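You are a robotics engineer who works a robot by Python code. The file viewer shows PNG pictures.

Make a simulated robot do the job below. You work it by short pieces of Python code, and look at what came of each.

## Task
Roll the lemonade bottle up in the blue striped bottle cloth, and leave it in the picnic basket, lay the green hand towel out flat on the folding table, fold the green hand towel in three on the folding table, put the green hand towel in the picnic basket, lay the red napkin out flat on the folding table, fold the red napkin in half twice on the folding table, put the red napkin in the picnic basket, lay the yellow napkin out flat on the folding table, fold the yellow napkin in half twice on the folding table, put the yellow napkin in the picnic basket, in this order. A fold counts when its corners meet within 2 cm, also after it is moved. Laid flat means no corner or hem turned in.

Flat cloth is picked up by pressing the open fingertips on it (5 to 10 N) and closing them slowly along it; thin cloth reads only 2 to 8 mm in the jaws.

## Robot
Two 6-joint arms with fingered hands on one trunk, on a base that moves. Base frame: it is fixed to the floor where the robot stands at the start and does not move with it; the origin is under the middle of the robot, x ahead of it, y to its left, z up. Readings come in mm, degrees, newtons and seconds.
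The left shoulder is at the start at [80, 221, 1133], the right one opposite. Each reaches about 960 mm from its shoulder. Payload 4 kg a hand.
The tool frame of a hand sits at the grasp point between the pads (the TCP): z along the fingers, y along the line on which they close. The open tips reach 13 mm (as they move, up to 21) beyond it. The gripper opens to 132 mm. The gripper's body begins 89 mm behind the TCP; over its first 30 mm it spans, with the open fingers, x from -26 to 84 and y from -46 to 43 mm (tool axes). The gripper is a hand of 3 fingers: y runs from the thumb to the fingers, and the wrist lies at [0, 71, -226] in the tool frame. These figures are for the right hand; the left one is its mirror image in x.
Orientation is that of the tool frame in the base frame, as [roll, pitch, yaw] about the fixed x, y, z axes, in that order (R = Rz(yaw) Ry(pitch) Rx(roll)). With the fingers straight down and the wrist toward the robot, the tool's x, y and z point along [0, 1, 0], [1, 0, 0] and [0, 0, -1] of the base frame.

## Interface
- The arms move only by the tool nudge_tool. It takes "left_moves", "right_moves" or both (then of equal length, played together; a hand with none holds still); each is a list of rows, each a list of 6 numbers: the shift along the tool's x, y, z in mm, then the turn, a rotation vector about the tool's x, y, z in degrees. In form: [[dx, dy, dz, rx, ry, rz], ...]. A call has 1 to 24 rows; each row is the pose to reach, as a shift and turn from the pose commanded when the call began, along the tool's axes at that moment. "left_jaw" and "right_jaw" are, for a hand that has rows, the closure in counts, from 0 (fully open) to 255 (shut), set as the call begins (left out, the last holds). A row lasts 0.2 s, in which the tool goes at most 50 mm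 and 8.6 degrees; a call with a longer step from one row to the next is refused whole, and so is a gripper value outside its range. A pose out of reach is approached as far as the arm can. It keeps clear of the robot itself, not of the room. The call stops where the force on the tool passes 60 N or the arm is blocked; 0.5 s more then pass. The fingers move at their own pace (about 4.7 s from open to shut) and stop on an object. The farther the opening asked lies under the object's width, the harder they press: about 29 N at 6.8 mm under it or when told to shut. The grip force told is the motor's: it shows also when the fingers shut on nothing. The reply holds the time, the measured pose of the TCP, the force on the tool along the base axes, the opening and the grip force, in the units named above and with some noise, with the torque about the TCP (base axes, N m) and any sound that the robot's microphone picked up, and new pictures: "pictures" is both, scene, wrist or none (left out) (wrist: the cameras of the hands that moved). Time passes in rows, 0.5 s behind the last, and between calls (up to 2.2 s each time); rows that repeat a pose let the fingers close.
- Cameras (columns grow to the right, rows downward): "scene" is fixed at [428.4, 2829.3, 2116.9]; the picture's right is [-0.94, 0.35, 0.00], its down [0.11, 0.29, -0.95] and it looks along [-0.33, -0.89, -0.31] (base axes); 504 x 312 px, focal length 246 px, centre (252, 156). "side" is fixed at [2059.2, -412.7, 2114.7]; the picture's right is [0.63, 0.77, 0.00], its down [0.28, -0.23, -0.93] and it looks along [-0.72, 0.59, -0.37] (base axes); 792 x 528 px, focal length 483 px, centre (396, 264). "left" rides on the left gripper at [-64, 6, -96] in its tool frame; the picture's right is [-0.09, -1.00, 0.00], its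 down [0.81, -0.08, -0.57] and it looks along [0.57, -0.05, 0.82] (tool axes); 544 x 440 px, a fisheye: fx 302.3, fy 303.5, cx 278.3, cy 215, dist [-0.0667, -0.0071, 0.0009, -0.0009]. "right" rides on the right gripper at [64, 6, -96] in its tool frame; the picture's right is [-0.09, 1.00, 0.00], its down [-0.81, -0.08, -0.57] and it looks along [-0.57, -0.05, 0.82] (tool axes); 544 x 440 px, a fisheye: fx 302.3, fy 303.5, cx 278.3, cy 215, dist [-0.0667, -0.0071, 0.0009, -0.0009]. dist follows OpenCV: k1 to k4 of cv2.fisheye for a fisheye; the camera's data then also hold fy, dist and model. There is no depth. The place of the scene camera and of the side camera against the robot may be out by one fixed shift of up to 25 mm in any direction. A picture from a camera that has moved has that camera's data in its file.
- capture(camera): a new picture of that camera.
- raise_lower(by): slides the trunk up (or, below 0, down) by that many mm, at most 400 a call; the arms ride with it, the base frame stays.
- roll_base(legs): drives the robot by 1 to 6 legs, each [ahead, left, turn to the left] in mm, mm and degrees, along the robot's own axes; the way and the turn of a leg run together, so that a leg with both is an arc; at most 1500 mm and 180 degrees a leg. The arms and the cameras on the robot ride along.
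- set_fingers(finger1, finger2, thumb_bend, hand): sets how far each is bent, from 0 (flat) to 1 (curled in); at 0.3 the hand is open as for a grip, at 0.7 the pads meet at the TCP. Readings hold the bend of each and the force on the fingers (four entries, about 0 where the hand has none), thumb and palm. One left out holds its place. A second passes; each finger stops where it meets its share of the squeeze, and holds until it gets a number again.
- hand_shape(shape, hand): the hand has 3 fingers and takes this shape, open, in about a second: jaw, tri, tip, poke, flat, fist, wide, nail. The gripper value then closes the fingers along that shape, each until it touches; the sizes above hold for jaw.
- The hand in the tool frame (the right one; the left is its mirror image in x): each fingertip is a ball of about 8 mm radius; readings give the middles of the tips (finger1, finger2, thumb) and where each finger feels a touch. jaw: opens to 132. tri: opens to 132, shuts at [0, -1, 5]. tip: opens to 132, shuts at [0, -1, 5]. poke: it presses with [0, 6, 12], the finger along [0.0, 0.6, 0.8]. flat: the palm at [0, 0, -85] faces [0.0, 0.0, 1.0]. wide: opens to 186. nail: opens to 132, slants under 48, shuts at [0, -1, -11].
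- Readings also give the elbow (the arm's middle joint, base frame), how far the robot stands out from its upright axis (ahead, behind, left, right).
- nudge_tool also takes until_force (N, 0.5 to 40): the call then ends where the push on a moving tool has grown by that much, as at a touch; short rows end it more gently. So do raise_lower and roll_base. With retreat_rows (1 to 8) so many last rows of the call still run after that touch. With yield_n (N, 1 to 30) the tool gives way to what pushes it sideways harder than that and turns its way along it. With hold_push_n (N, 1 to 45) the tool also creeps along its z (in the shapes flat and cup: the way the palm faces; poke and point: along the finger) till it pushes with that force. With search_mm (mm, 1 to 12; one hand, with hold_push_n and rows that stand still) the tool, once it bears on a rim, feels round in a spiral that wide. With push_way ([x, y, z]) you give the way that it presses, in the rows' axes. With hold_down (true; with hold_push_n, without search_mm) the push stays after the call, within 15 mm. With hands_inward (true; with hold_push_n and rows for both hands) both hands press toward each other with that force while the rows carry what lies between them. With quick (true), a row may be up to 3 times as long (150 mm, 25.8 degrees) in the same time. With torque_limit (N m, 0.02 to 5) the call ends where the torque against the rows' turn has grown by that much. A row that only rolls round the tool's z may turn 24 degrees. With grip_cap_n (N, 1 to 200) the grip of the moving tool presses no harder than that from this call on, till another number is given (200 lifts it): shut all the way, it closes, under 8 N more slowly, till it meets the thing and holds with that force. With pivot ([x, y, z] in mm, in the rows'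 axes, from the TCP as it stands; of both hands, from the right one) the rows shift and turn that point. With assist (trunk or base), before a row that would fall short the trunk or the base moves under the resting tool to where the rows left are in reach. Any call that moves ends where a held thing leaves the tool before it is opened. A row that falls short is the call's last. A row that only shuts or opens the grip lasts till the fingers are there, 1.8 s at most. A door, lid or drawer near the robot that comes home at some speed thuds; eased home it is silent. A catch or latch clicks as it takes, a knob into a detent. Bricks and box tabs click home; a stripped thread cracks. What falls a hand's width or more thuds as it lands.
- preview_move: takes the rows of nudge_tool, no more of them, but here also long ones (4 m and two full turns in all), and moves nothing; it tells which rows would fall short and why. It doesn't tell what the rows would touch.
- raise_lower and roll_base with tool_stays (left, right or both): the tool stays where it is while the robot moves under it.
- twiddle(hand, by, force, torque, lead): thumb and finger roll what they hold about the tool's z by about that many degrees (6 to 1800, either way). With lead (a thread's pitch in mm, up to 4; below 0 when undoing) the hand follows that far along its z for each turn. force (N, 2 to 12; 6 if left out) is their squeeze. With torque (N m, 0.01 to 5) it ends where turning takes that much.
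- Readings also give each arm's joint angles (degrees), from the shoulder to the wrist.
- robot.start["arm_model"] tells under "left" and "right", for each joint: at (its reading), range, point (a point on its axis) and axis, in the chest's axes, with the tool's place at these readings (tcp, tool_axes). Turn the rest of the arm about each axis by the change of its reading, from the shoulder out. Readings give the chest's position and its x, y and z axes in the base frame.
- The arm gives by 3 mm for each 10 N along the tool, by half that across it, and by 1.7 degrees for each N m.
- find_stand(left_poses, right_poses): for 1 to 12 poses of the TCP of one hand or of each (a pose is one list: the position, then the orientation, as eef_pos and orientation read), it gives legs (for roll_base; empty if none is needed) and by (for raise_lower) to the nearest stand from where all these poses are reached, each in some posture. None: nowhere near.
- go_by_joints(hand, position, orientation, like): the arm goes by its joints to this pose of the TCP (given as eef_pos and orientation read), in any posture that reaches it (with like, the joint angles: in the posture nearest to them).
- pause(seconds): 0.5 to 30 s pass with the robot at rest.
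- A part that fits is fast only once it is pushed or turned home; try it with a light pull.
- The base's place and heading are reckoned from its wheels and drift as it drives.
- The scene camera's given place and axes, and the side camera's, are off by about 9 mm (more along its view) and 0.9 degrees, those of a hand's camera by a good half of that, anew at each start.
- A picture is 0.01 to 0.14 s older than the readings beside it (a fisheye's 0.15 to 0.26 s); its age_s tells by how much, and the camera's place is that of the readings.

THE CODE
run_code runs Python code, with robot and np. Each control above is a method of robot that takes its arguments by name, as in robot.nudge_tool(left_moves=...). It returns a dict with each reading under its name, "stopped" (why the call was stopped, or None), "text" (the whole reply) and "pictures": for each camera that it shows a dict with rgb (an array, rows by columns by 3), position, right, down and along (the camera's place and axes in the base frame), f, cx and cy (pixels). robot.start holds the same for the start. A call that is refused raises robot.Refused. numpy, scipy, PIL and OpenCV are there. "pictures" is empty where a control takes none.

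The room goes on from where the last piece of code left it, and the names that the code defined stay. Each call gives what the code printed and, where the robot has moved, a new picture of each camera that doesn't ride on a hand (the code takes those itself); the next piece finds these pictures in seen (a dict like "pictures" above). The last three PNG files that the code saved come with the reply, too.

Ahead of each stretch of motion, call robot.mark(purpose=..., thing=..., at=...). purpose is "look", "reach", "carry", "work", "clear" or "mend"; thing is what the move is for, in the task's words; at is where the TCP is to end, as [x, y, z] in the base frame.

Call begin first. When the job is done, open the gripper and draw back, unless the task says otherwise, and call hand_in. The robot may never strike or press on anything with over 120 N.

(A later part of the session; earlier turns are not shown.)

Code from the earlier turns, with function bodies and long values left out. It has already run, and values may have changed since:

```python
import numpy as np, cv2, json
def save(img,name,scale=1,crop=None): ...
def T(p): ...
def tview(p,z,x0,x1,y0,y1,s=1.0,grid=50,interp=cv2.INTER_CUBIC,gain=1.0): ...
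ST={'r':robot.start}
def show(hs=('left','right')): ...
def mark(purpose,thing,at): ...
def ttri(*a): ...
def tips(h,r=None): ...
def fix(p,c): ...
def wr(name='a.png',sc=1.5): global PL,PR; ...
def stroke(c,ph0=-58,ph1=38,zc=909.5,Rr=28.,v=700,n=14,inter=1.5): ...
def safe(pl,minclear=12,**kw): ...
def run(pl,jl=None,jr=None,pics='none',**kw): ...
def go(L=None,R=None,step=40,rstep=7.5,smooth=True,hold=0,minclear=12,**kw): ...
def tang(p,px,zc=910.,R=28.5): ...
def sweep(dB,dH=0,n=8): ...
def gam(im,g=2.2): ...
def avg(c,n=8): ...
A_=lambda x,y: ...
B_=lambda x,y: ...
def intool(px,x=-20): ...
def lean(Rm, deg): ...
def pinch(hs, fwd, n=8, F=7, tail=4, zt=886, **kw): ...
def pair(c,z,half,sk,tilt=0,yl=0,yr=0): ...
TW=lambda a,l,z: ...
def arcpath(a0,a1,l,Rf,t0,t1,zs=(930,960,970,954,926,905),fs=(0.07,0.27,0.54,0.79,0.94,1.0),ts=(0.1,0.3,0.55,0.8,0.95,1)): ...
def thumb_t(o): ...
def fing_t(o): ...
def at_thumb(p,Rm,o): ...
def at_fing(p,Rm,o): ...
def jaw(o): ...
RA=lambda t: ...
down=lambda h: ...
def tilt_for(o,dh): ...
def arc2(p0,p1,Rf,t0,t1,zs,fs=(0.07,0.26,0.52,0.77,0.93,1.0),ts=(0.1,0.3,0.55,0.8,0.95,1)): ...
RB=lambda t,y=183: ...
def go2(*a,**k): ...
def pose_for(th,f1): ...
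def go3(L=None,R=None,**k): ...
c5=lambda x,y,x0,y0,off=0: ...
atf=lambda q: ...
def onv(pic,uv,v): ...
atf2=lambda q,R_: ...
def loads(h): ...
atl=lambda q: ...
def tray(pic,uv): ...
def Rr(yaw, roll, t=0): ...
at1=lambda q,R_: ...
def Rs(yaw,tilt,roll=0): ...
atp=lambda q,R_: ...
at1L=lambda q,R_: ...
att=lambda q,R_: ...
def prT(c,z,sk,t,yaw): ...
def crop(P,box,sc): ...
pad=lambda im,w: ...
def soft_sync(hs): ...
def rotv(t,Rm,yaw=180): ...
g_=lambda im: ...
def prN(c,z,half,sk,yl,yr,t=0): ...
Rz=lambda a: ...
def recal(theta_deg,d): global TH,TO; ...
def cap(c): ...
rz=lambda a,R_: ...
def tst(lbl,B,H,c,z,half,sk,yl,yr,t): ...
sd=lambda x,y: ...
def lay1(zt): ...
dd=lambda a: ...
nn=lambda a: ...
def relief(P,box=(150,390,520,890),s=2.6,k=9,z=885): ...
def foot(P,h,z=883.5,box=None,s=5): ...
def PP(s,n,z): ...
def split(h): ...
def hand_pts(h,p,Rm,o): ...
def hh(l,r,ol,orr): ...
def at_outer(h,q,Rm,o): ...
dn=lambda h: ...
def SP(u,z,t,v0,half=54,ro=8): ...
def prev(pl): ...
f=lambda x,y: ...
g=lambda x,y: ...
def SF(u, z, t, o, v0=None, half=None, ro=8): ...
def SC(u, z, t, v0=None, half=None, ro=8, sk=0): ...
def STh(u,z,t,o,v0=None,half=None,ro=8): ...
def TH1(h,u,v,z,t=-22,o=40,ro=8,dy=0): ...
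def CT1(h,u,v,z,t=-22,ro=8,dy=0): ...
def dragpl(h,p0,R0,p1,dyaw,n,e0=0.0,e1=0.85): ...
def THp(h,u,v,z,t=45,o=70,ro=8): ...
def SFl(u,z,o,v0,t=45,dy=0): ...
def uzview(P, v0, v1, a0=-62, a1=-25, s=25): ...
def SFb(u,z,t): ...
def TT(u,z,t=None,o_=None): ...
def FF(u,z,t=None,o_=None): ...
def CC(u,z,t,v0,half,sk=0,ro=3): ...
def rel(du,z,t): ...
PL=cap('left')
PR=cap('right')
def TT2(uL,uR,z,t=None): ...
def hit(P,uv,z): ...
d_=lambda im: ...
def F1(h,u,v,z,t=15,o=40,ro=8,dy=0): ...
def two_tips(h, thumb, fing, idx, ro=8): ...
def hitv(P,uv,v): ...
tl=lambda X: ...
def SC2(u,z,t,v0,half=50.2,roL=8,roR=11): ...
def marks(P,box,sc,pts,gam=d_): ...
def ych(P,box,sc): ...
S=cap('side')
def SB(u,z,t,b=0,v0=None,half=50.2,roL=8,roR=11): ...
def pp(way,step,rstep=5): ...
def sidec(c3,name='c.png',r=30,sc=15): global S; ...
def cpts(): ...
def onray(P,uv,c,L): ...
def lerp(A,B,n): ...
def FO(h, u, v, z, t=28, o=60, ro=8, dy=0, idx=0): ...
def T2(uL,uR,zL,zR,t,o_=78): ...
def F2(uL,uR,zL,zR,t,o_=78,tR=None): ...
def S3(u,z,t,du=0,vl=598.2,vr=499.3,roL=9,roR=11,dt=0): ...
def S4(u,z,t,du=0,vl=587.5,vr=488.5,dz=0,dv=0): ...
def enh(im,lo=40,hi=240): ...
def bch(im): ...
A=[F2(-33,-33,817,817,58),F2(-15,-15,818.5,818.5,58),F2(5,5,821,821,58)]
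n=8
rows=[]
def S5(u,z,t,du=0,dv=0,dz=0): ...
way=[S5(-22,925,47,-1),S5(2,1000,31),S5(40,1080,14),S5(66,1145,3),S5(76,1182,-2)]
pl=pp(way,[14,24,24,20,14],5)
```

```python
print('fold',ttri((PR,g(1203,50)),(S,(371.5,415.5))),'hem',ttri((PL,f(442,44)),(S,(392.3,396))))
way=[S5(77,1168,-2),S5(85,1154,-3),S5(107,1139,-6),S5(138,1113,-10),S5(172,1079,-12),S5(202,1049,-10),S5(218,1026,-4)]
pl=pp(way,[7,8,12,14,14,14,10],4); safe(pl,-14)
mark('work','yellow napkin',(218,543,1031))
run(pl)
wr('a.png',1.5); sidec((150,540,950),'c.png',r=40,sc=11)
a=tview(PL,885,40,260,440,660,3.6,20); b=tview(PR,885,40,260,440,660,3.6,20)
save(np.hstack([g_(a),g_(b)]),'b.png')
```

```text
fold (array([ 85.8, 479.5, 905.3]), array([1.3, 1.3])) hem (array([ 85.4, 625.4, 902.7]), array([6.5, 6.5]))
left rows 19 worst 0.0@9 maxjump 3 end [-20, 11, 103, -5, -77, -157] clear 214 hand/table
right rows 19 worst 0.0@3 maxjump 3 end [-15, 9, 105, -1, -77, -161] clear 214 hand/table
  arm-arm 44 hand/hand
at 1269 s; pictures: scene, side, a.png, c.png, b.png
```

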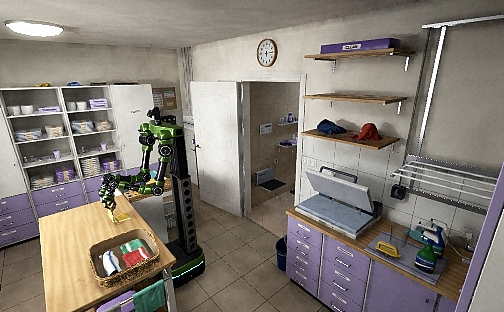

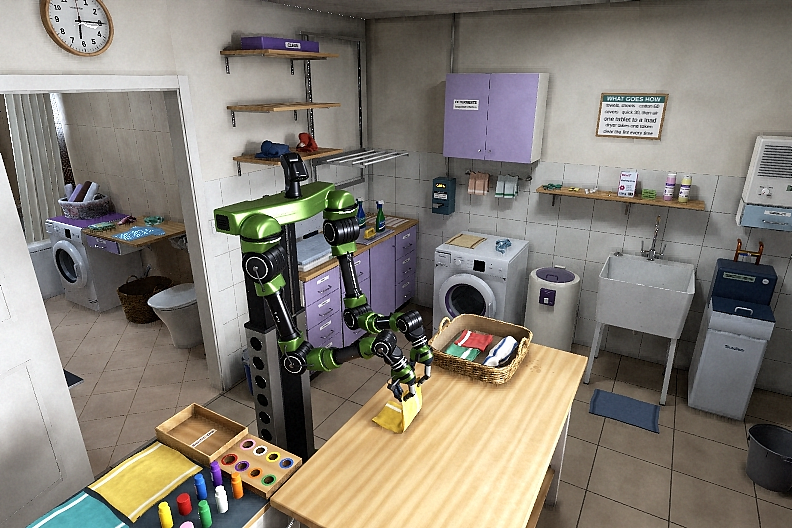

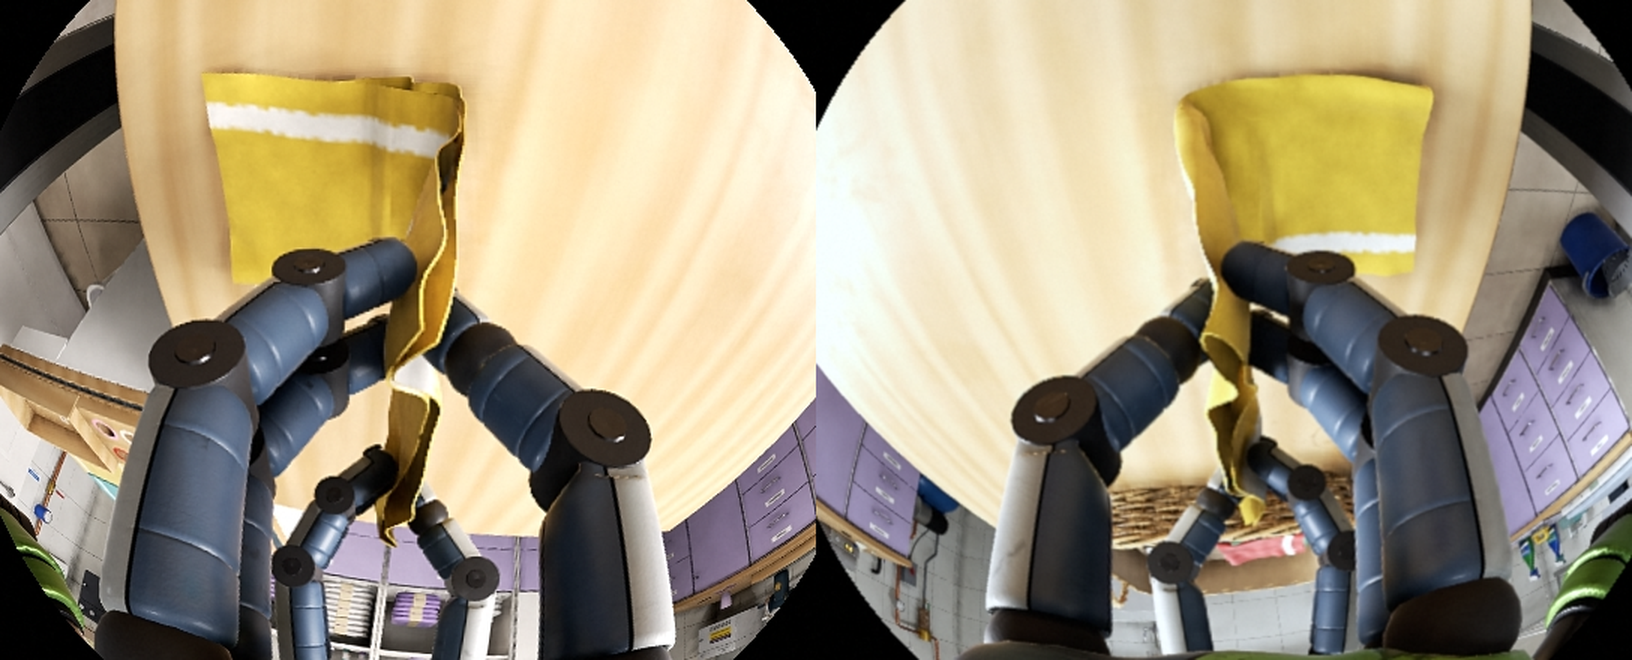

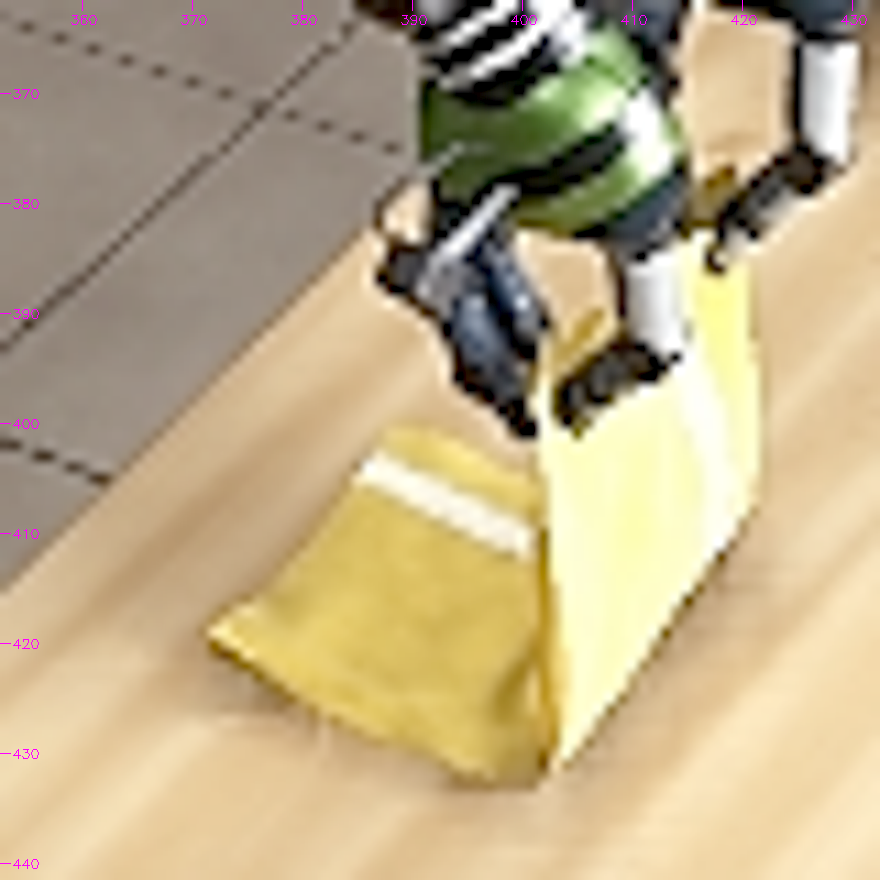

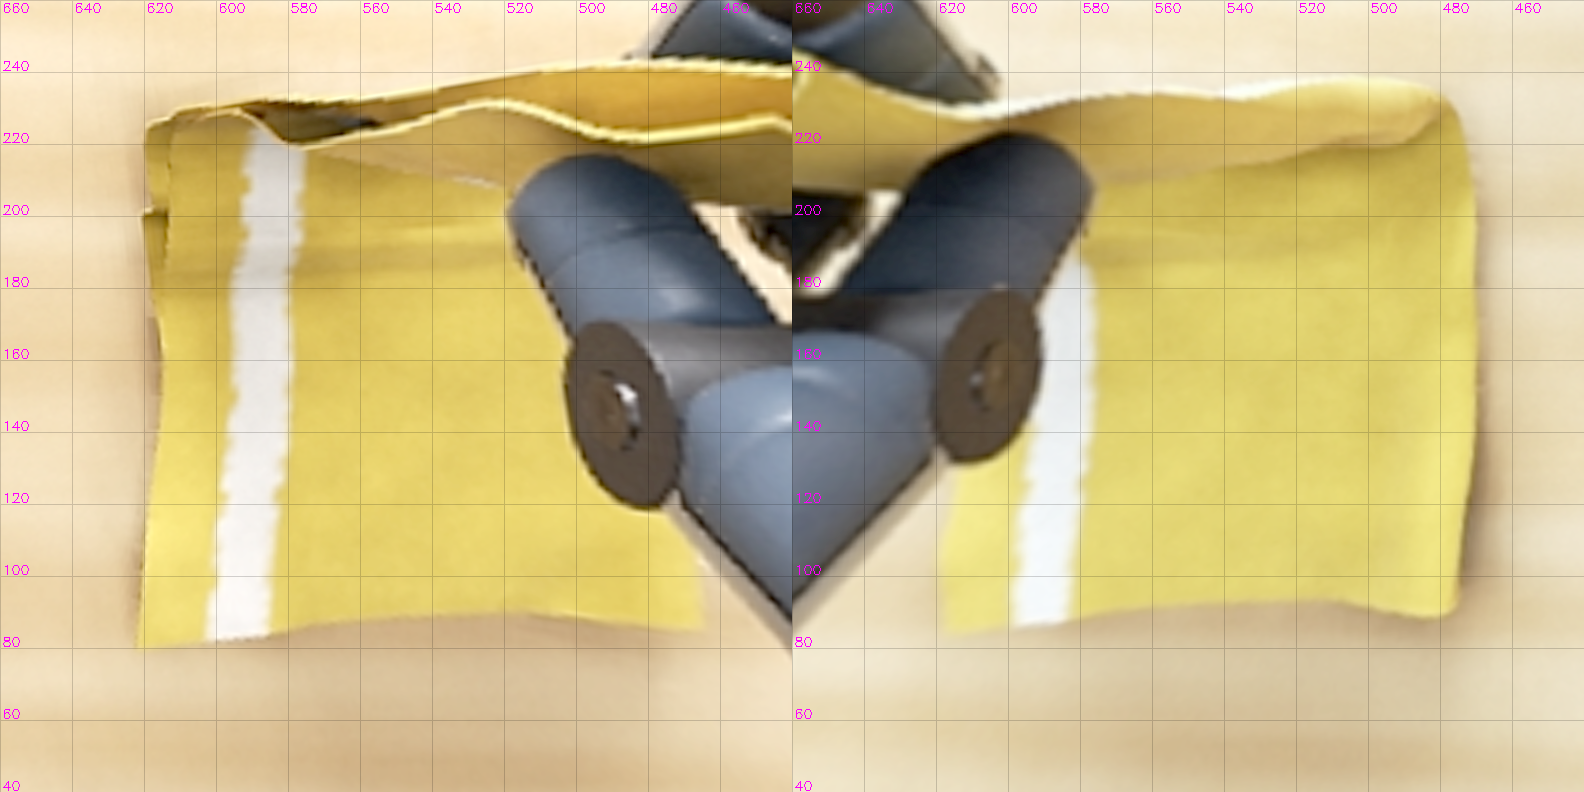

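```python
way=[S5(211,1014,5,2,1),S5(185,998,16,4,2),S5(155,973,27,6,3.5),S5(131,942,35,8,5),S5(122,922,39,9,5)]
pl=pp(way,[8,11,12,11,8],4); safe(pl,-14)
mark('work','yellow napkin',(122,548,926))
run(pl); print(cpts())
wr('a.png',1.5); sidec((150,540,910),'c.png',r=35,sc=12)
PLa=dict(PL); PLa['rgb']=avg('left',6)
save(crop(PLa,(95,80,290,190),8),'b.png')
```

```text
left rows 15 worst 0.0@6 maxjump 9 end [-41, -22, 102, -87, -33, -80] clear 84 hand/table
right rows 15 worst 0.0@13 maxjump 12 end [-33, -24, 102, -89, -24, -77] clear 84 hand/table
  arm-arm 44 hand/hand
[array([122.1, 597.6, 921.7]), array([131. , 499.2, 922.4])]
at 1273 s; pictures: scene, side, a.png, c.png, b.png
```

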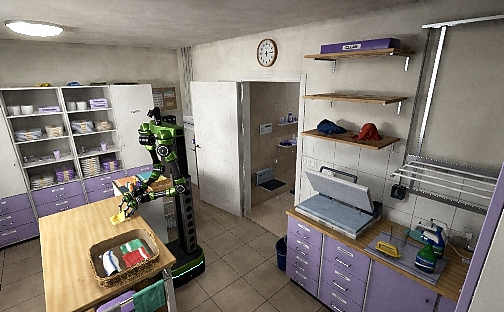

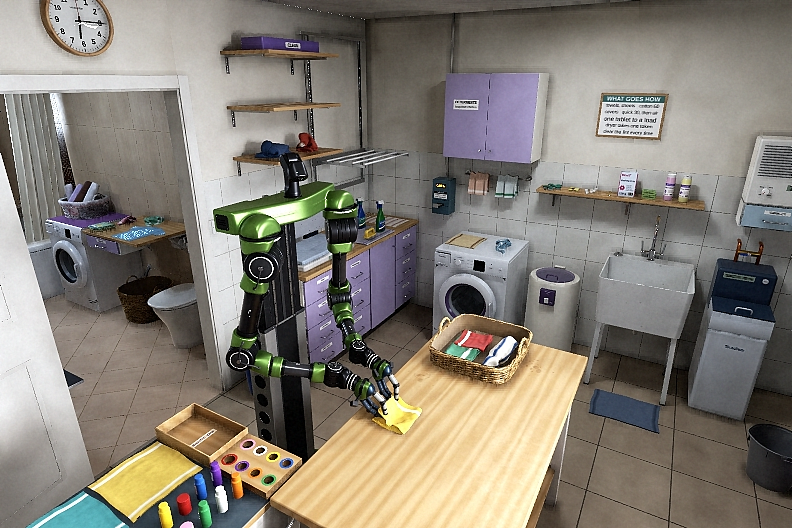

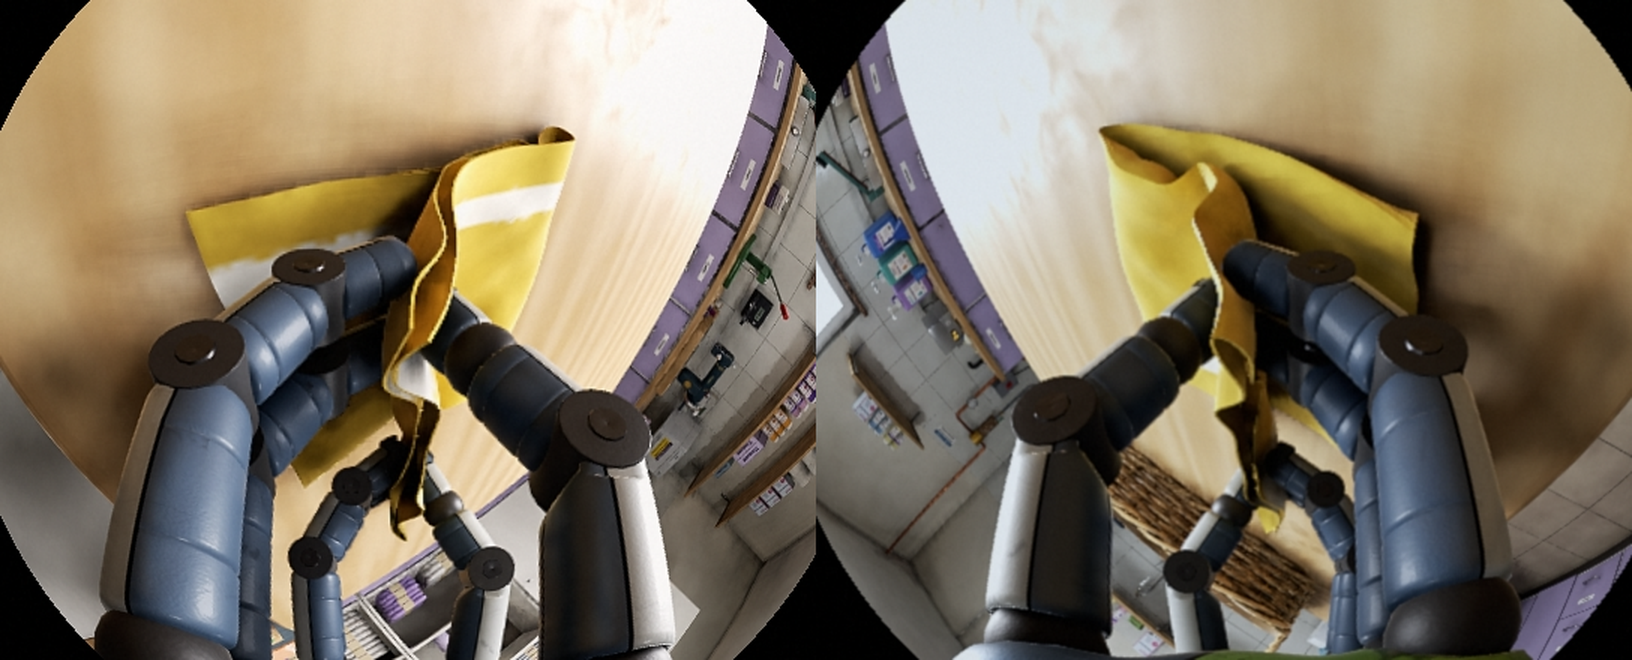

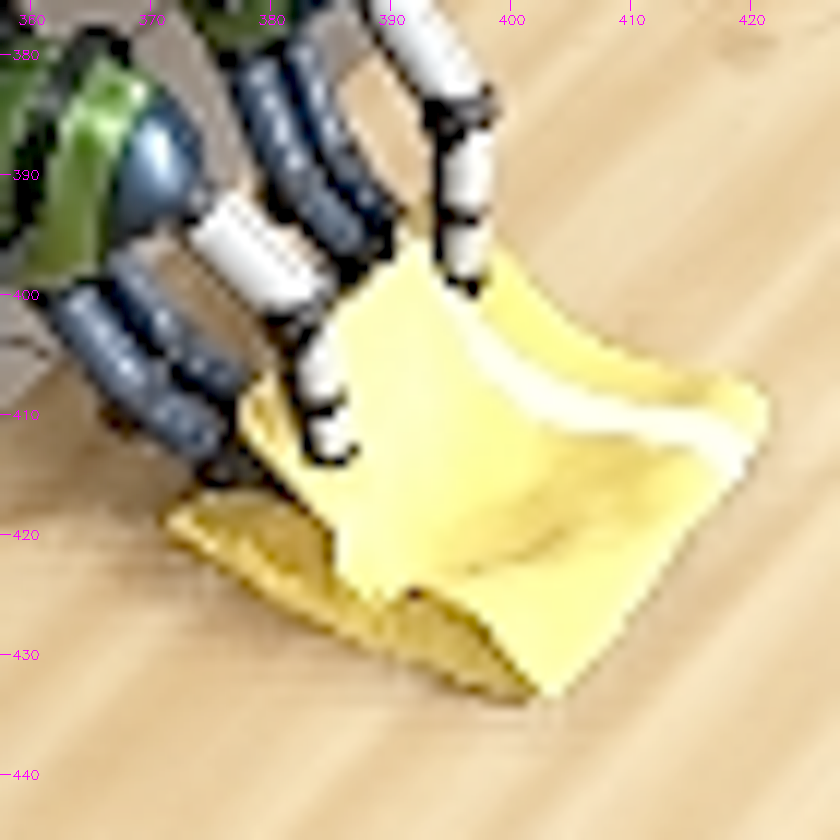

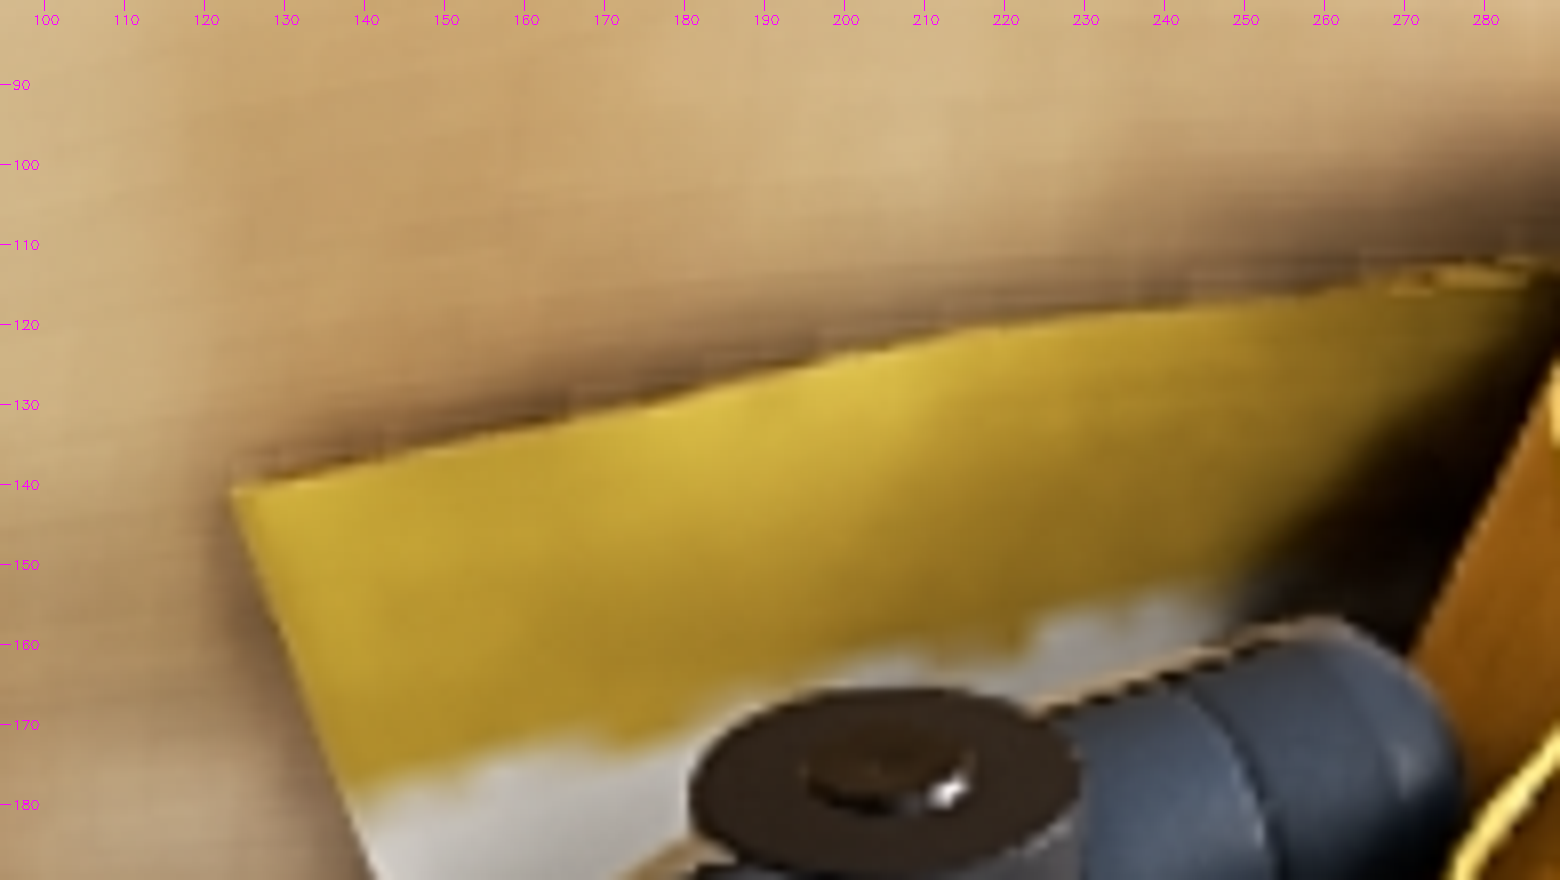

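```python
print('free fold',ttri((PL,f(304,487)),(PR,g(1418,213))),'free F',hit(PL,(123,141),887))
print('held hem',ttri((PL,f(408,347)),(PR,g(1272,533))),'held fold',ttri((PL,f(404,540)),(PR,g(1208,340))))
print('loop',hit(PL,f(574,140),892),hit(PR,g(1100,130),890))
```

```text
free fold (array([ 92.1, 469.6, 894.3]), array([0.3, 0.3])) free F [ 74.8 624.4 887. ]
held hem (array([104.7, 610.4, 941.6]), array([0.6, 0.6])) held fold (array([114.5, 479.4, 946.8]), array([0.7, 0.7]))
loop [229.3 621.6 892. ] [223.7 474.  890. ]
at 1273 s; pictures: none, as the robot has not moved
```

```python
way=[S5(116,913,42,11,5,4),S5(112.5,907.5,43,12,5,7)]
pl=pp(way,[5,4],4); safe(pl,-14)
mark('work','yellow napkin',(115,548,912))
run(pl); print(cpts())
VL=597.5; VR=498.7
rows=[]
for i,(u,z,t) in enumerate([(106.5,902,43),(104.5,901.5,42),(100.5,901,41),(94.5,900.5,40),(87.5,900,39),(79.5,900,38),(71.5,900,37),(63.5,900,36),(55.5,900,34),(47,901,31),(41,904,27),(37,909,22),(35,915,17),(35,921,12)]):
    rows.append(F2(u,u+12*min(1,(14-i)/5),z,z+7*min(1,(14-i)/5),t,min(78,5.6*(i+0.5))))
pl={'left':[r[0] for r in rows],'right':[r[1] for r in rows]}
mark('clear','yellow napkin',(80,548,935))
run(safe(pl,-14),jaw(78),jaw(78)); show(); print(tips('left'),tips('right'))
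wr('a.png',1.5); sidec((150,540,890),'c.png',r=35,sc=12)
a=tview(PL,888,40,260,440,660,3.6,20); b=tview(PR,892,40,260,440,660,3.6,20)
save(np.hstack([g_(a),g_(b)]),'b.png')
```

```text
left rows 4 worst 0.0@0 maxjump 5 end [-44, -22, 97, -100, -37, -66] clear 64 hand/table
right rows 4 worst 0.0@0 maxjump 6 end [-35, -24, 99, -105, -28, -61] clear 71 hand/table
  arm-arm 45 hand/hand
[array([112.6, 597.2, 907.5]), array([124.2, 499.1, 914.8])]
left rows 14 worst 0.0@10 maxjump 12 end [-35, -19, 114, -28, -49, -133] clear 65 hand/table
right rows 14 worst 0.0@13 maxjump 13 end [-29, -21, 115, -21, -44, -140] clear 71 hand/table
  arm-arm 45 hand/hand
left p [ 78.1 599.  936.1] z [0.2, -0.16, -0.97] yaw 180 F [0.4 0.8 1. ] open 78.2 grip 0.0 ff [0.1, 0.1, 0.1, 0.0, 0.0, 0.0] q [-35, -20, 114, -28, -49, -133]
right p [ 80.4 497.9 937.3] z [0.2, 0.19, -0.96] yaw 180 F [-0.  -1.1 -1. ] open 78.2 grip 0.0 ff [0.0, 0.0, 0.0, 0.0, 0.0, 0.1] q [-29, -22, 116, -21, -45, -140]
  >> ["left joints allow a turn about the tool's z of: [20.0, -100.0]", "right joints allow a turn about the tool's z of: [100.0, -10.0]", 'stops so far: 1']
[[ 32.  609.9 919.6]
 [ 32.8 586.1 922.2]
 [126.  597.8 942. ]] [[ 35.1 488.  920.1]
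 [ 33.8 510.6 925.4]
 [128.1 498.6 942.9]]
at 1280 s; pictures: scene, side, a.png, c.png, b.png
```

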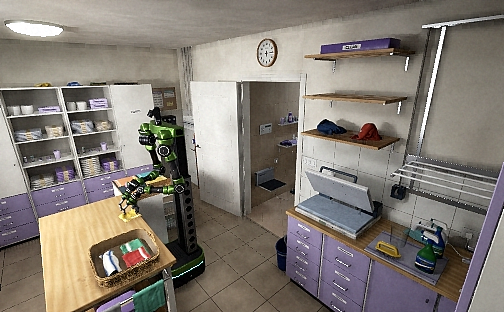

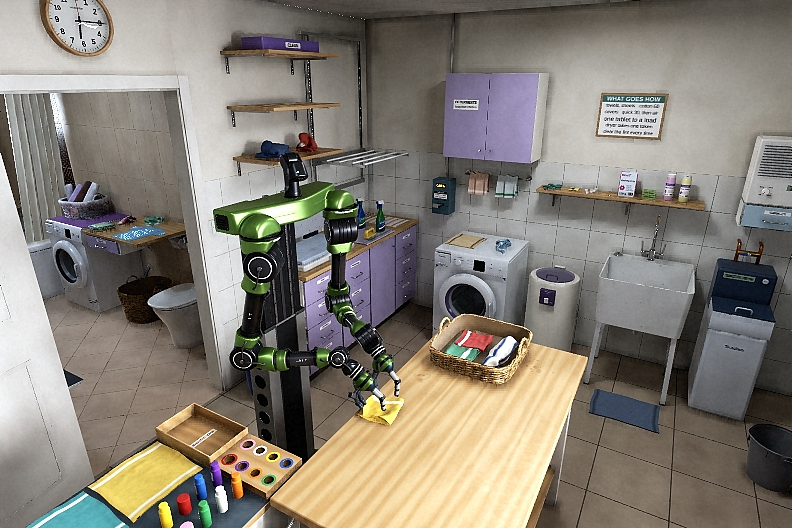

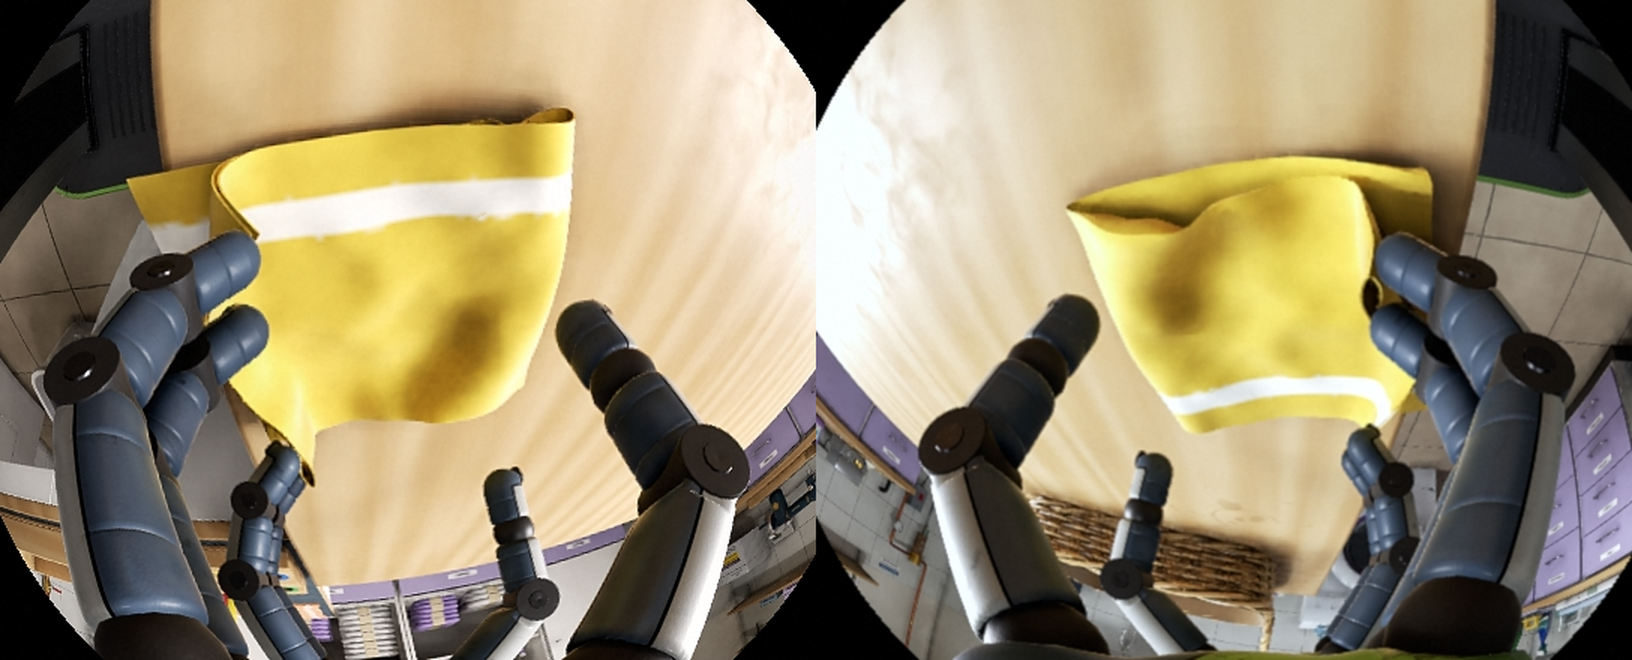

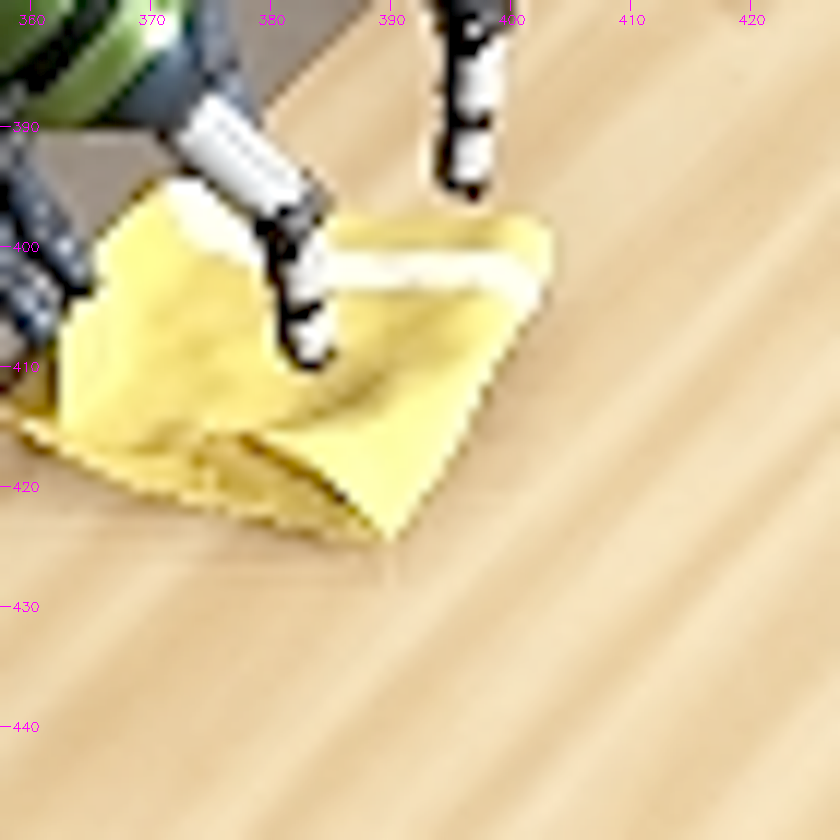

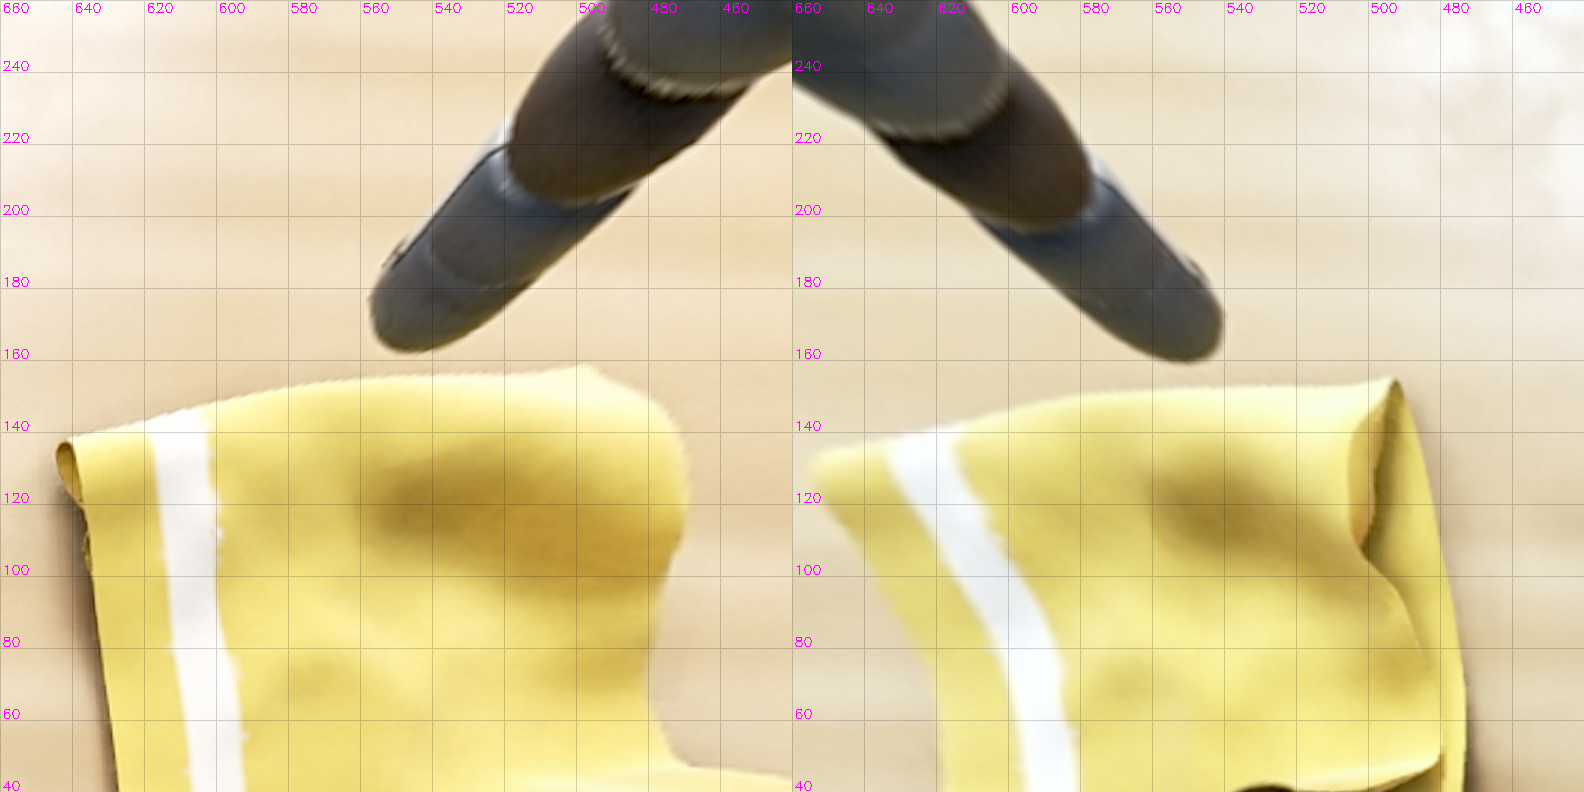

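```python
print('held hem',ttri((PL,f(257,237)),(PR,g(1368,424))),'free F',ttri((PL,f(127,180)),(PR,g(1403,412))))
print('held fold',ttri((PL,f(314,486)),(PR,g(1372,283))),'free fold',hit(PR,g(1430,172),893))
save(np.hstack([crop(PL,(75,90,225,340),4),crop(PR,(310,90,460,340),4)]),'a.png')
print(ST['r']['text'][-900:])
```

```text
held hem (array([ 32.7, 603.1, 902.9]), array([3.8, 3.8])) free F (array([ -1.1, 622.1, 886.8]), array([8.4, 8.4]))
held fold (array([ 44.7, 490.1, 929. ]), array([0.9, 0.9])) free fold [ 24.8 474.  893. ]
ow: [324.0, 666.0, 1149.0]
right_eef_pos: [825.1, 523.3, 937.3]
right_orientation: [-167.9, 10.8, -63.9]
right_contact_force: [0.4, -1.0, -1.0]
right_moment: [0.22, 0.03, 0.08]
right_opening: 78.2
right_gripper_force: 0.0
right_shape: jaw
right_bend: [0.46, 0.46, 0.47]
right_finger forces: [0.0, 0.0, 0.0, 0.0, 0.0, 0.1]
right_fingertips: [[11.3, 47.8, 5.5], [-12.0, 48.0, 4.4], [0.1, -47.9, 4.4]]
right_joint angles: [-28.9, -21.5, 0.0, 115.7, -21.0, -44.8, -139.7]
right_elbow: [529.0, 163.0, 1153.1]
left joints allow a turn about the tool's z of: [20.0, -100.0]
right joints allow a turn about the tool's z of: [100.0, -10.0]
trunk travel left (down, up): [-768.0, 72.0]
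robot x, y, heading: [431.0, 409.1, 23.8]
stands out: [470.0, 290.0, 340.0, 340.0]
chest position: [429.3, 414.5, 1515.1]
chest axes: [[0.9141, 0.4056, -0.0005], [-0.4056, 0.9141, 0.0], [0.0005, 0.0002, 1.0]]
stops so far: 1
at 1280 s; pictures: a.png
```

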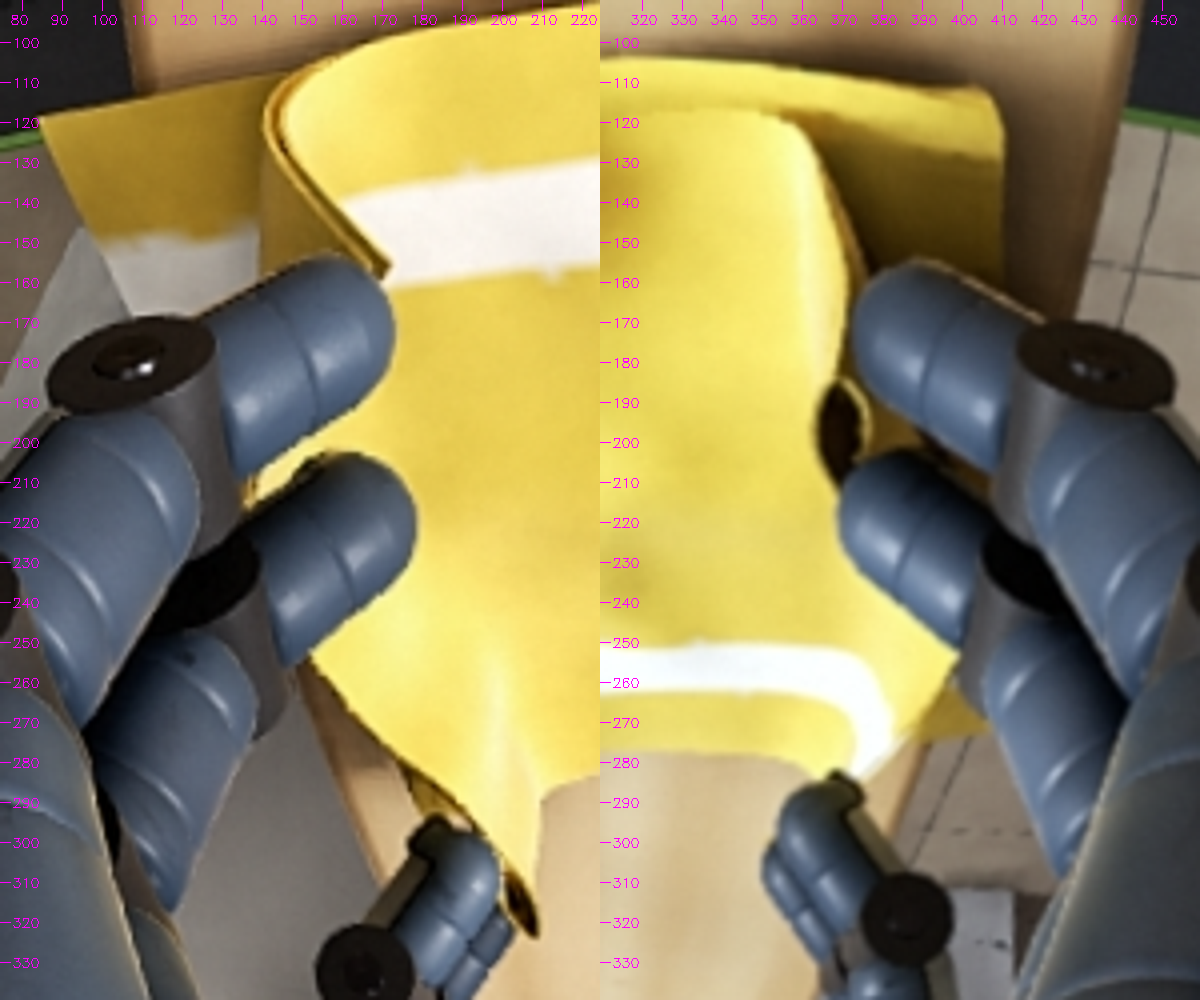

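```python
way=[F2(22,24,920,921,13),F2(0,4,916,918,14),F2(-22,-18,914,916,15),F2(-42,-38,914,916,16)]
pl=pp(way,6,3); safe(pl,-14)
mark('clear','yellow napkin',(5,548,932))
run(pl); show(); print(tips('left'),tips('right'))
wr('a.png',1.5); sidec((80,540,890),'c.png',r=35,sc=12)
a=tview(PL,888,-40,180,440,660,3.6,20); b=tview(PR,892,-40,180,440,660,3.6,20)
save(np.hstack([g_(a),g_(b)]),'b.png')
```

```text
left rows 13 worst 0.0@9 maxjump 2 end [-51, -30, 119, -46, -51, -110] clear 111 hand/table
right rows 13 worst 0.0@10 maxjump 2 end [-43, -33, 120, -42, -44, -115] clear 112 hand/table
  arm-arm 45 hand/hand
left p [  1.6 598.6 932.1] z [0.28, -0.16, -0.95] yaw 180 F [1.  0.5 0.8] open 78.1 grip 0.1 ff [0.0, 0.0, 0.1, 0.1, 0.1, 0.1] q [-51, -30, 119, -47, -51, -109]
right p [  4.9 497.6 933.9] z [0.27, 0.19, -0.94] yaw 180 F [ 0.9 -1.3 -1. ] open 78.2 grip 0.1 ff [0.0, 0.0, 0.1, 0.1, 0.1, 0.1] q [-44, -33, 120, -42, -44, -114]
  >> ["left joints allow a turn about the tool's z of: [30.0, -100.0]", "right joints allow a turn about the tool's z of: [110.0, -20.0]", 'stops so far: 1']
[[-43.1 609.3 912.2]
 [-42.4 585.5 914.9]
 [ 49.  597.5 941.5]] [[-39.  487.7 913.5]
 [-40.7 510.4 918.7]
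 [ 52.1 498.2 942.9]]
at 1283 s; pictures: scene, side, a.png, c.png, b.png
```

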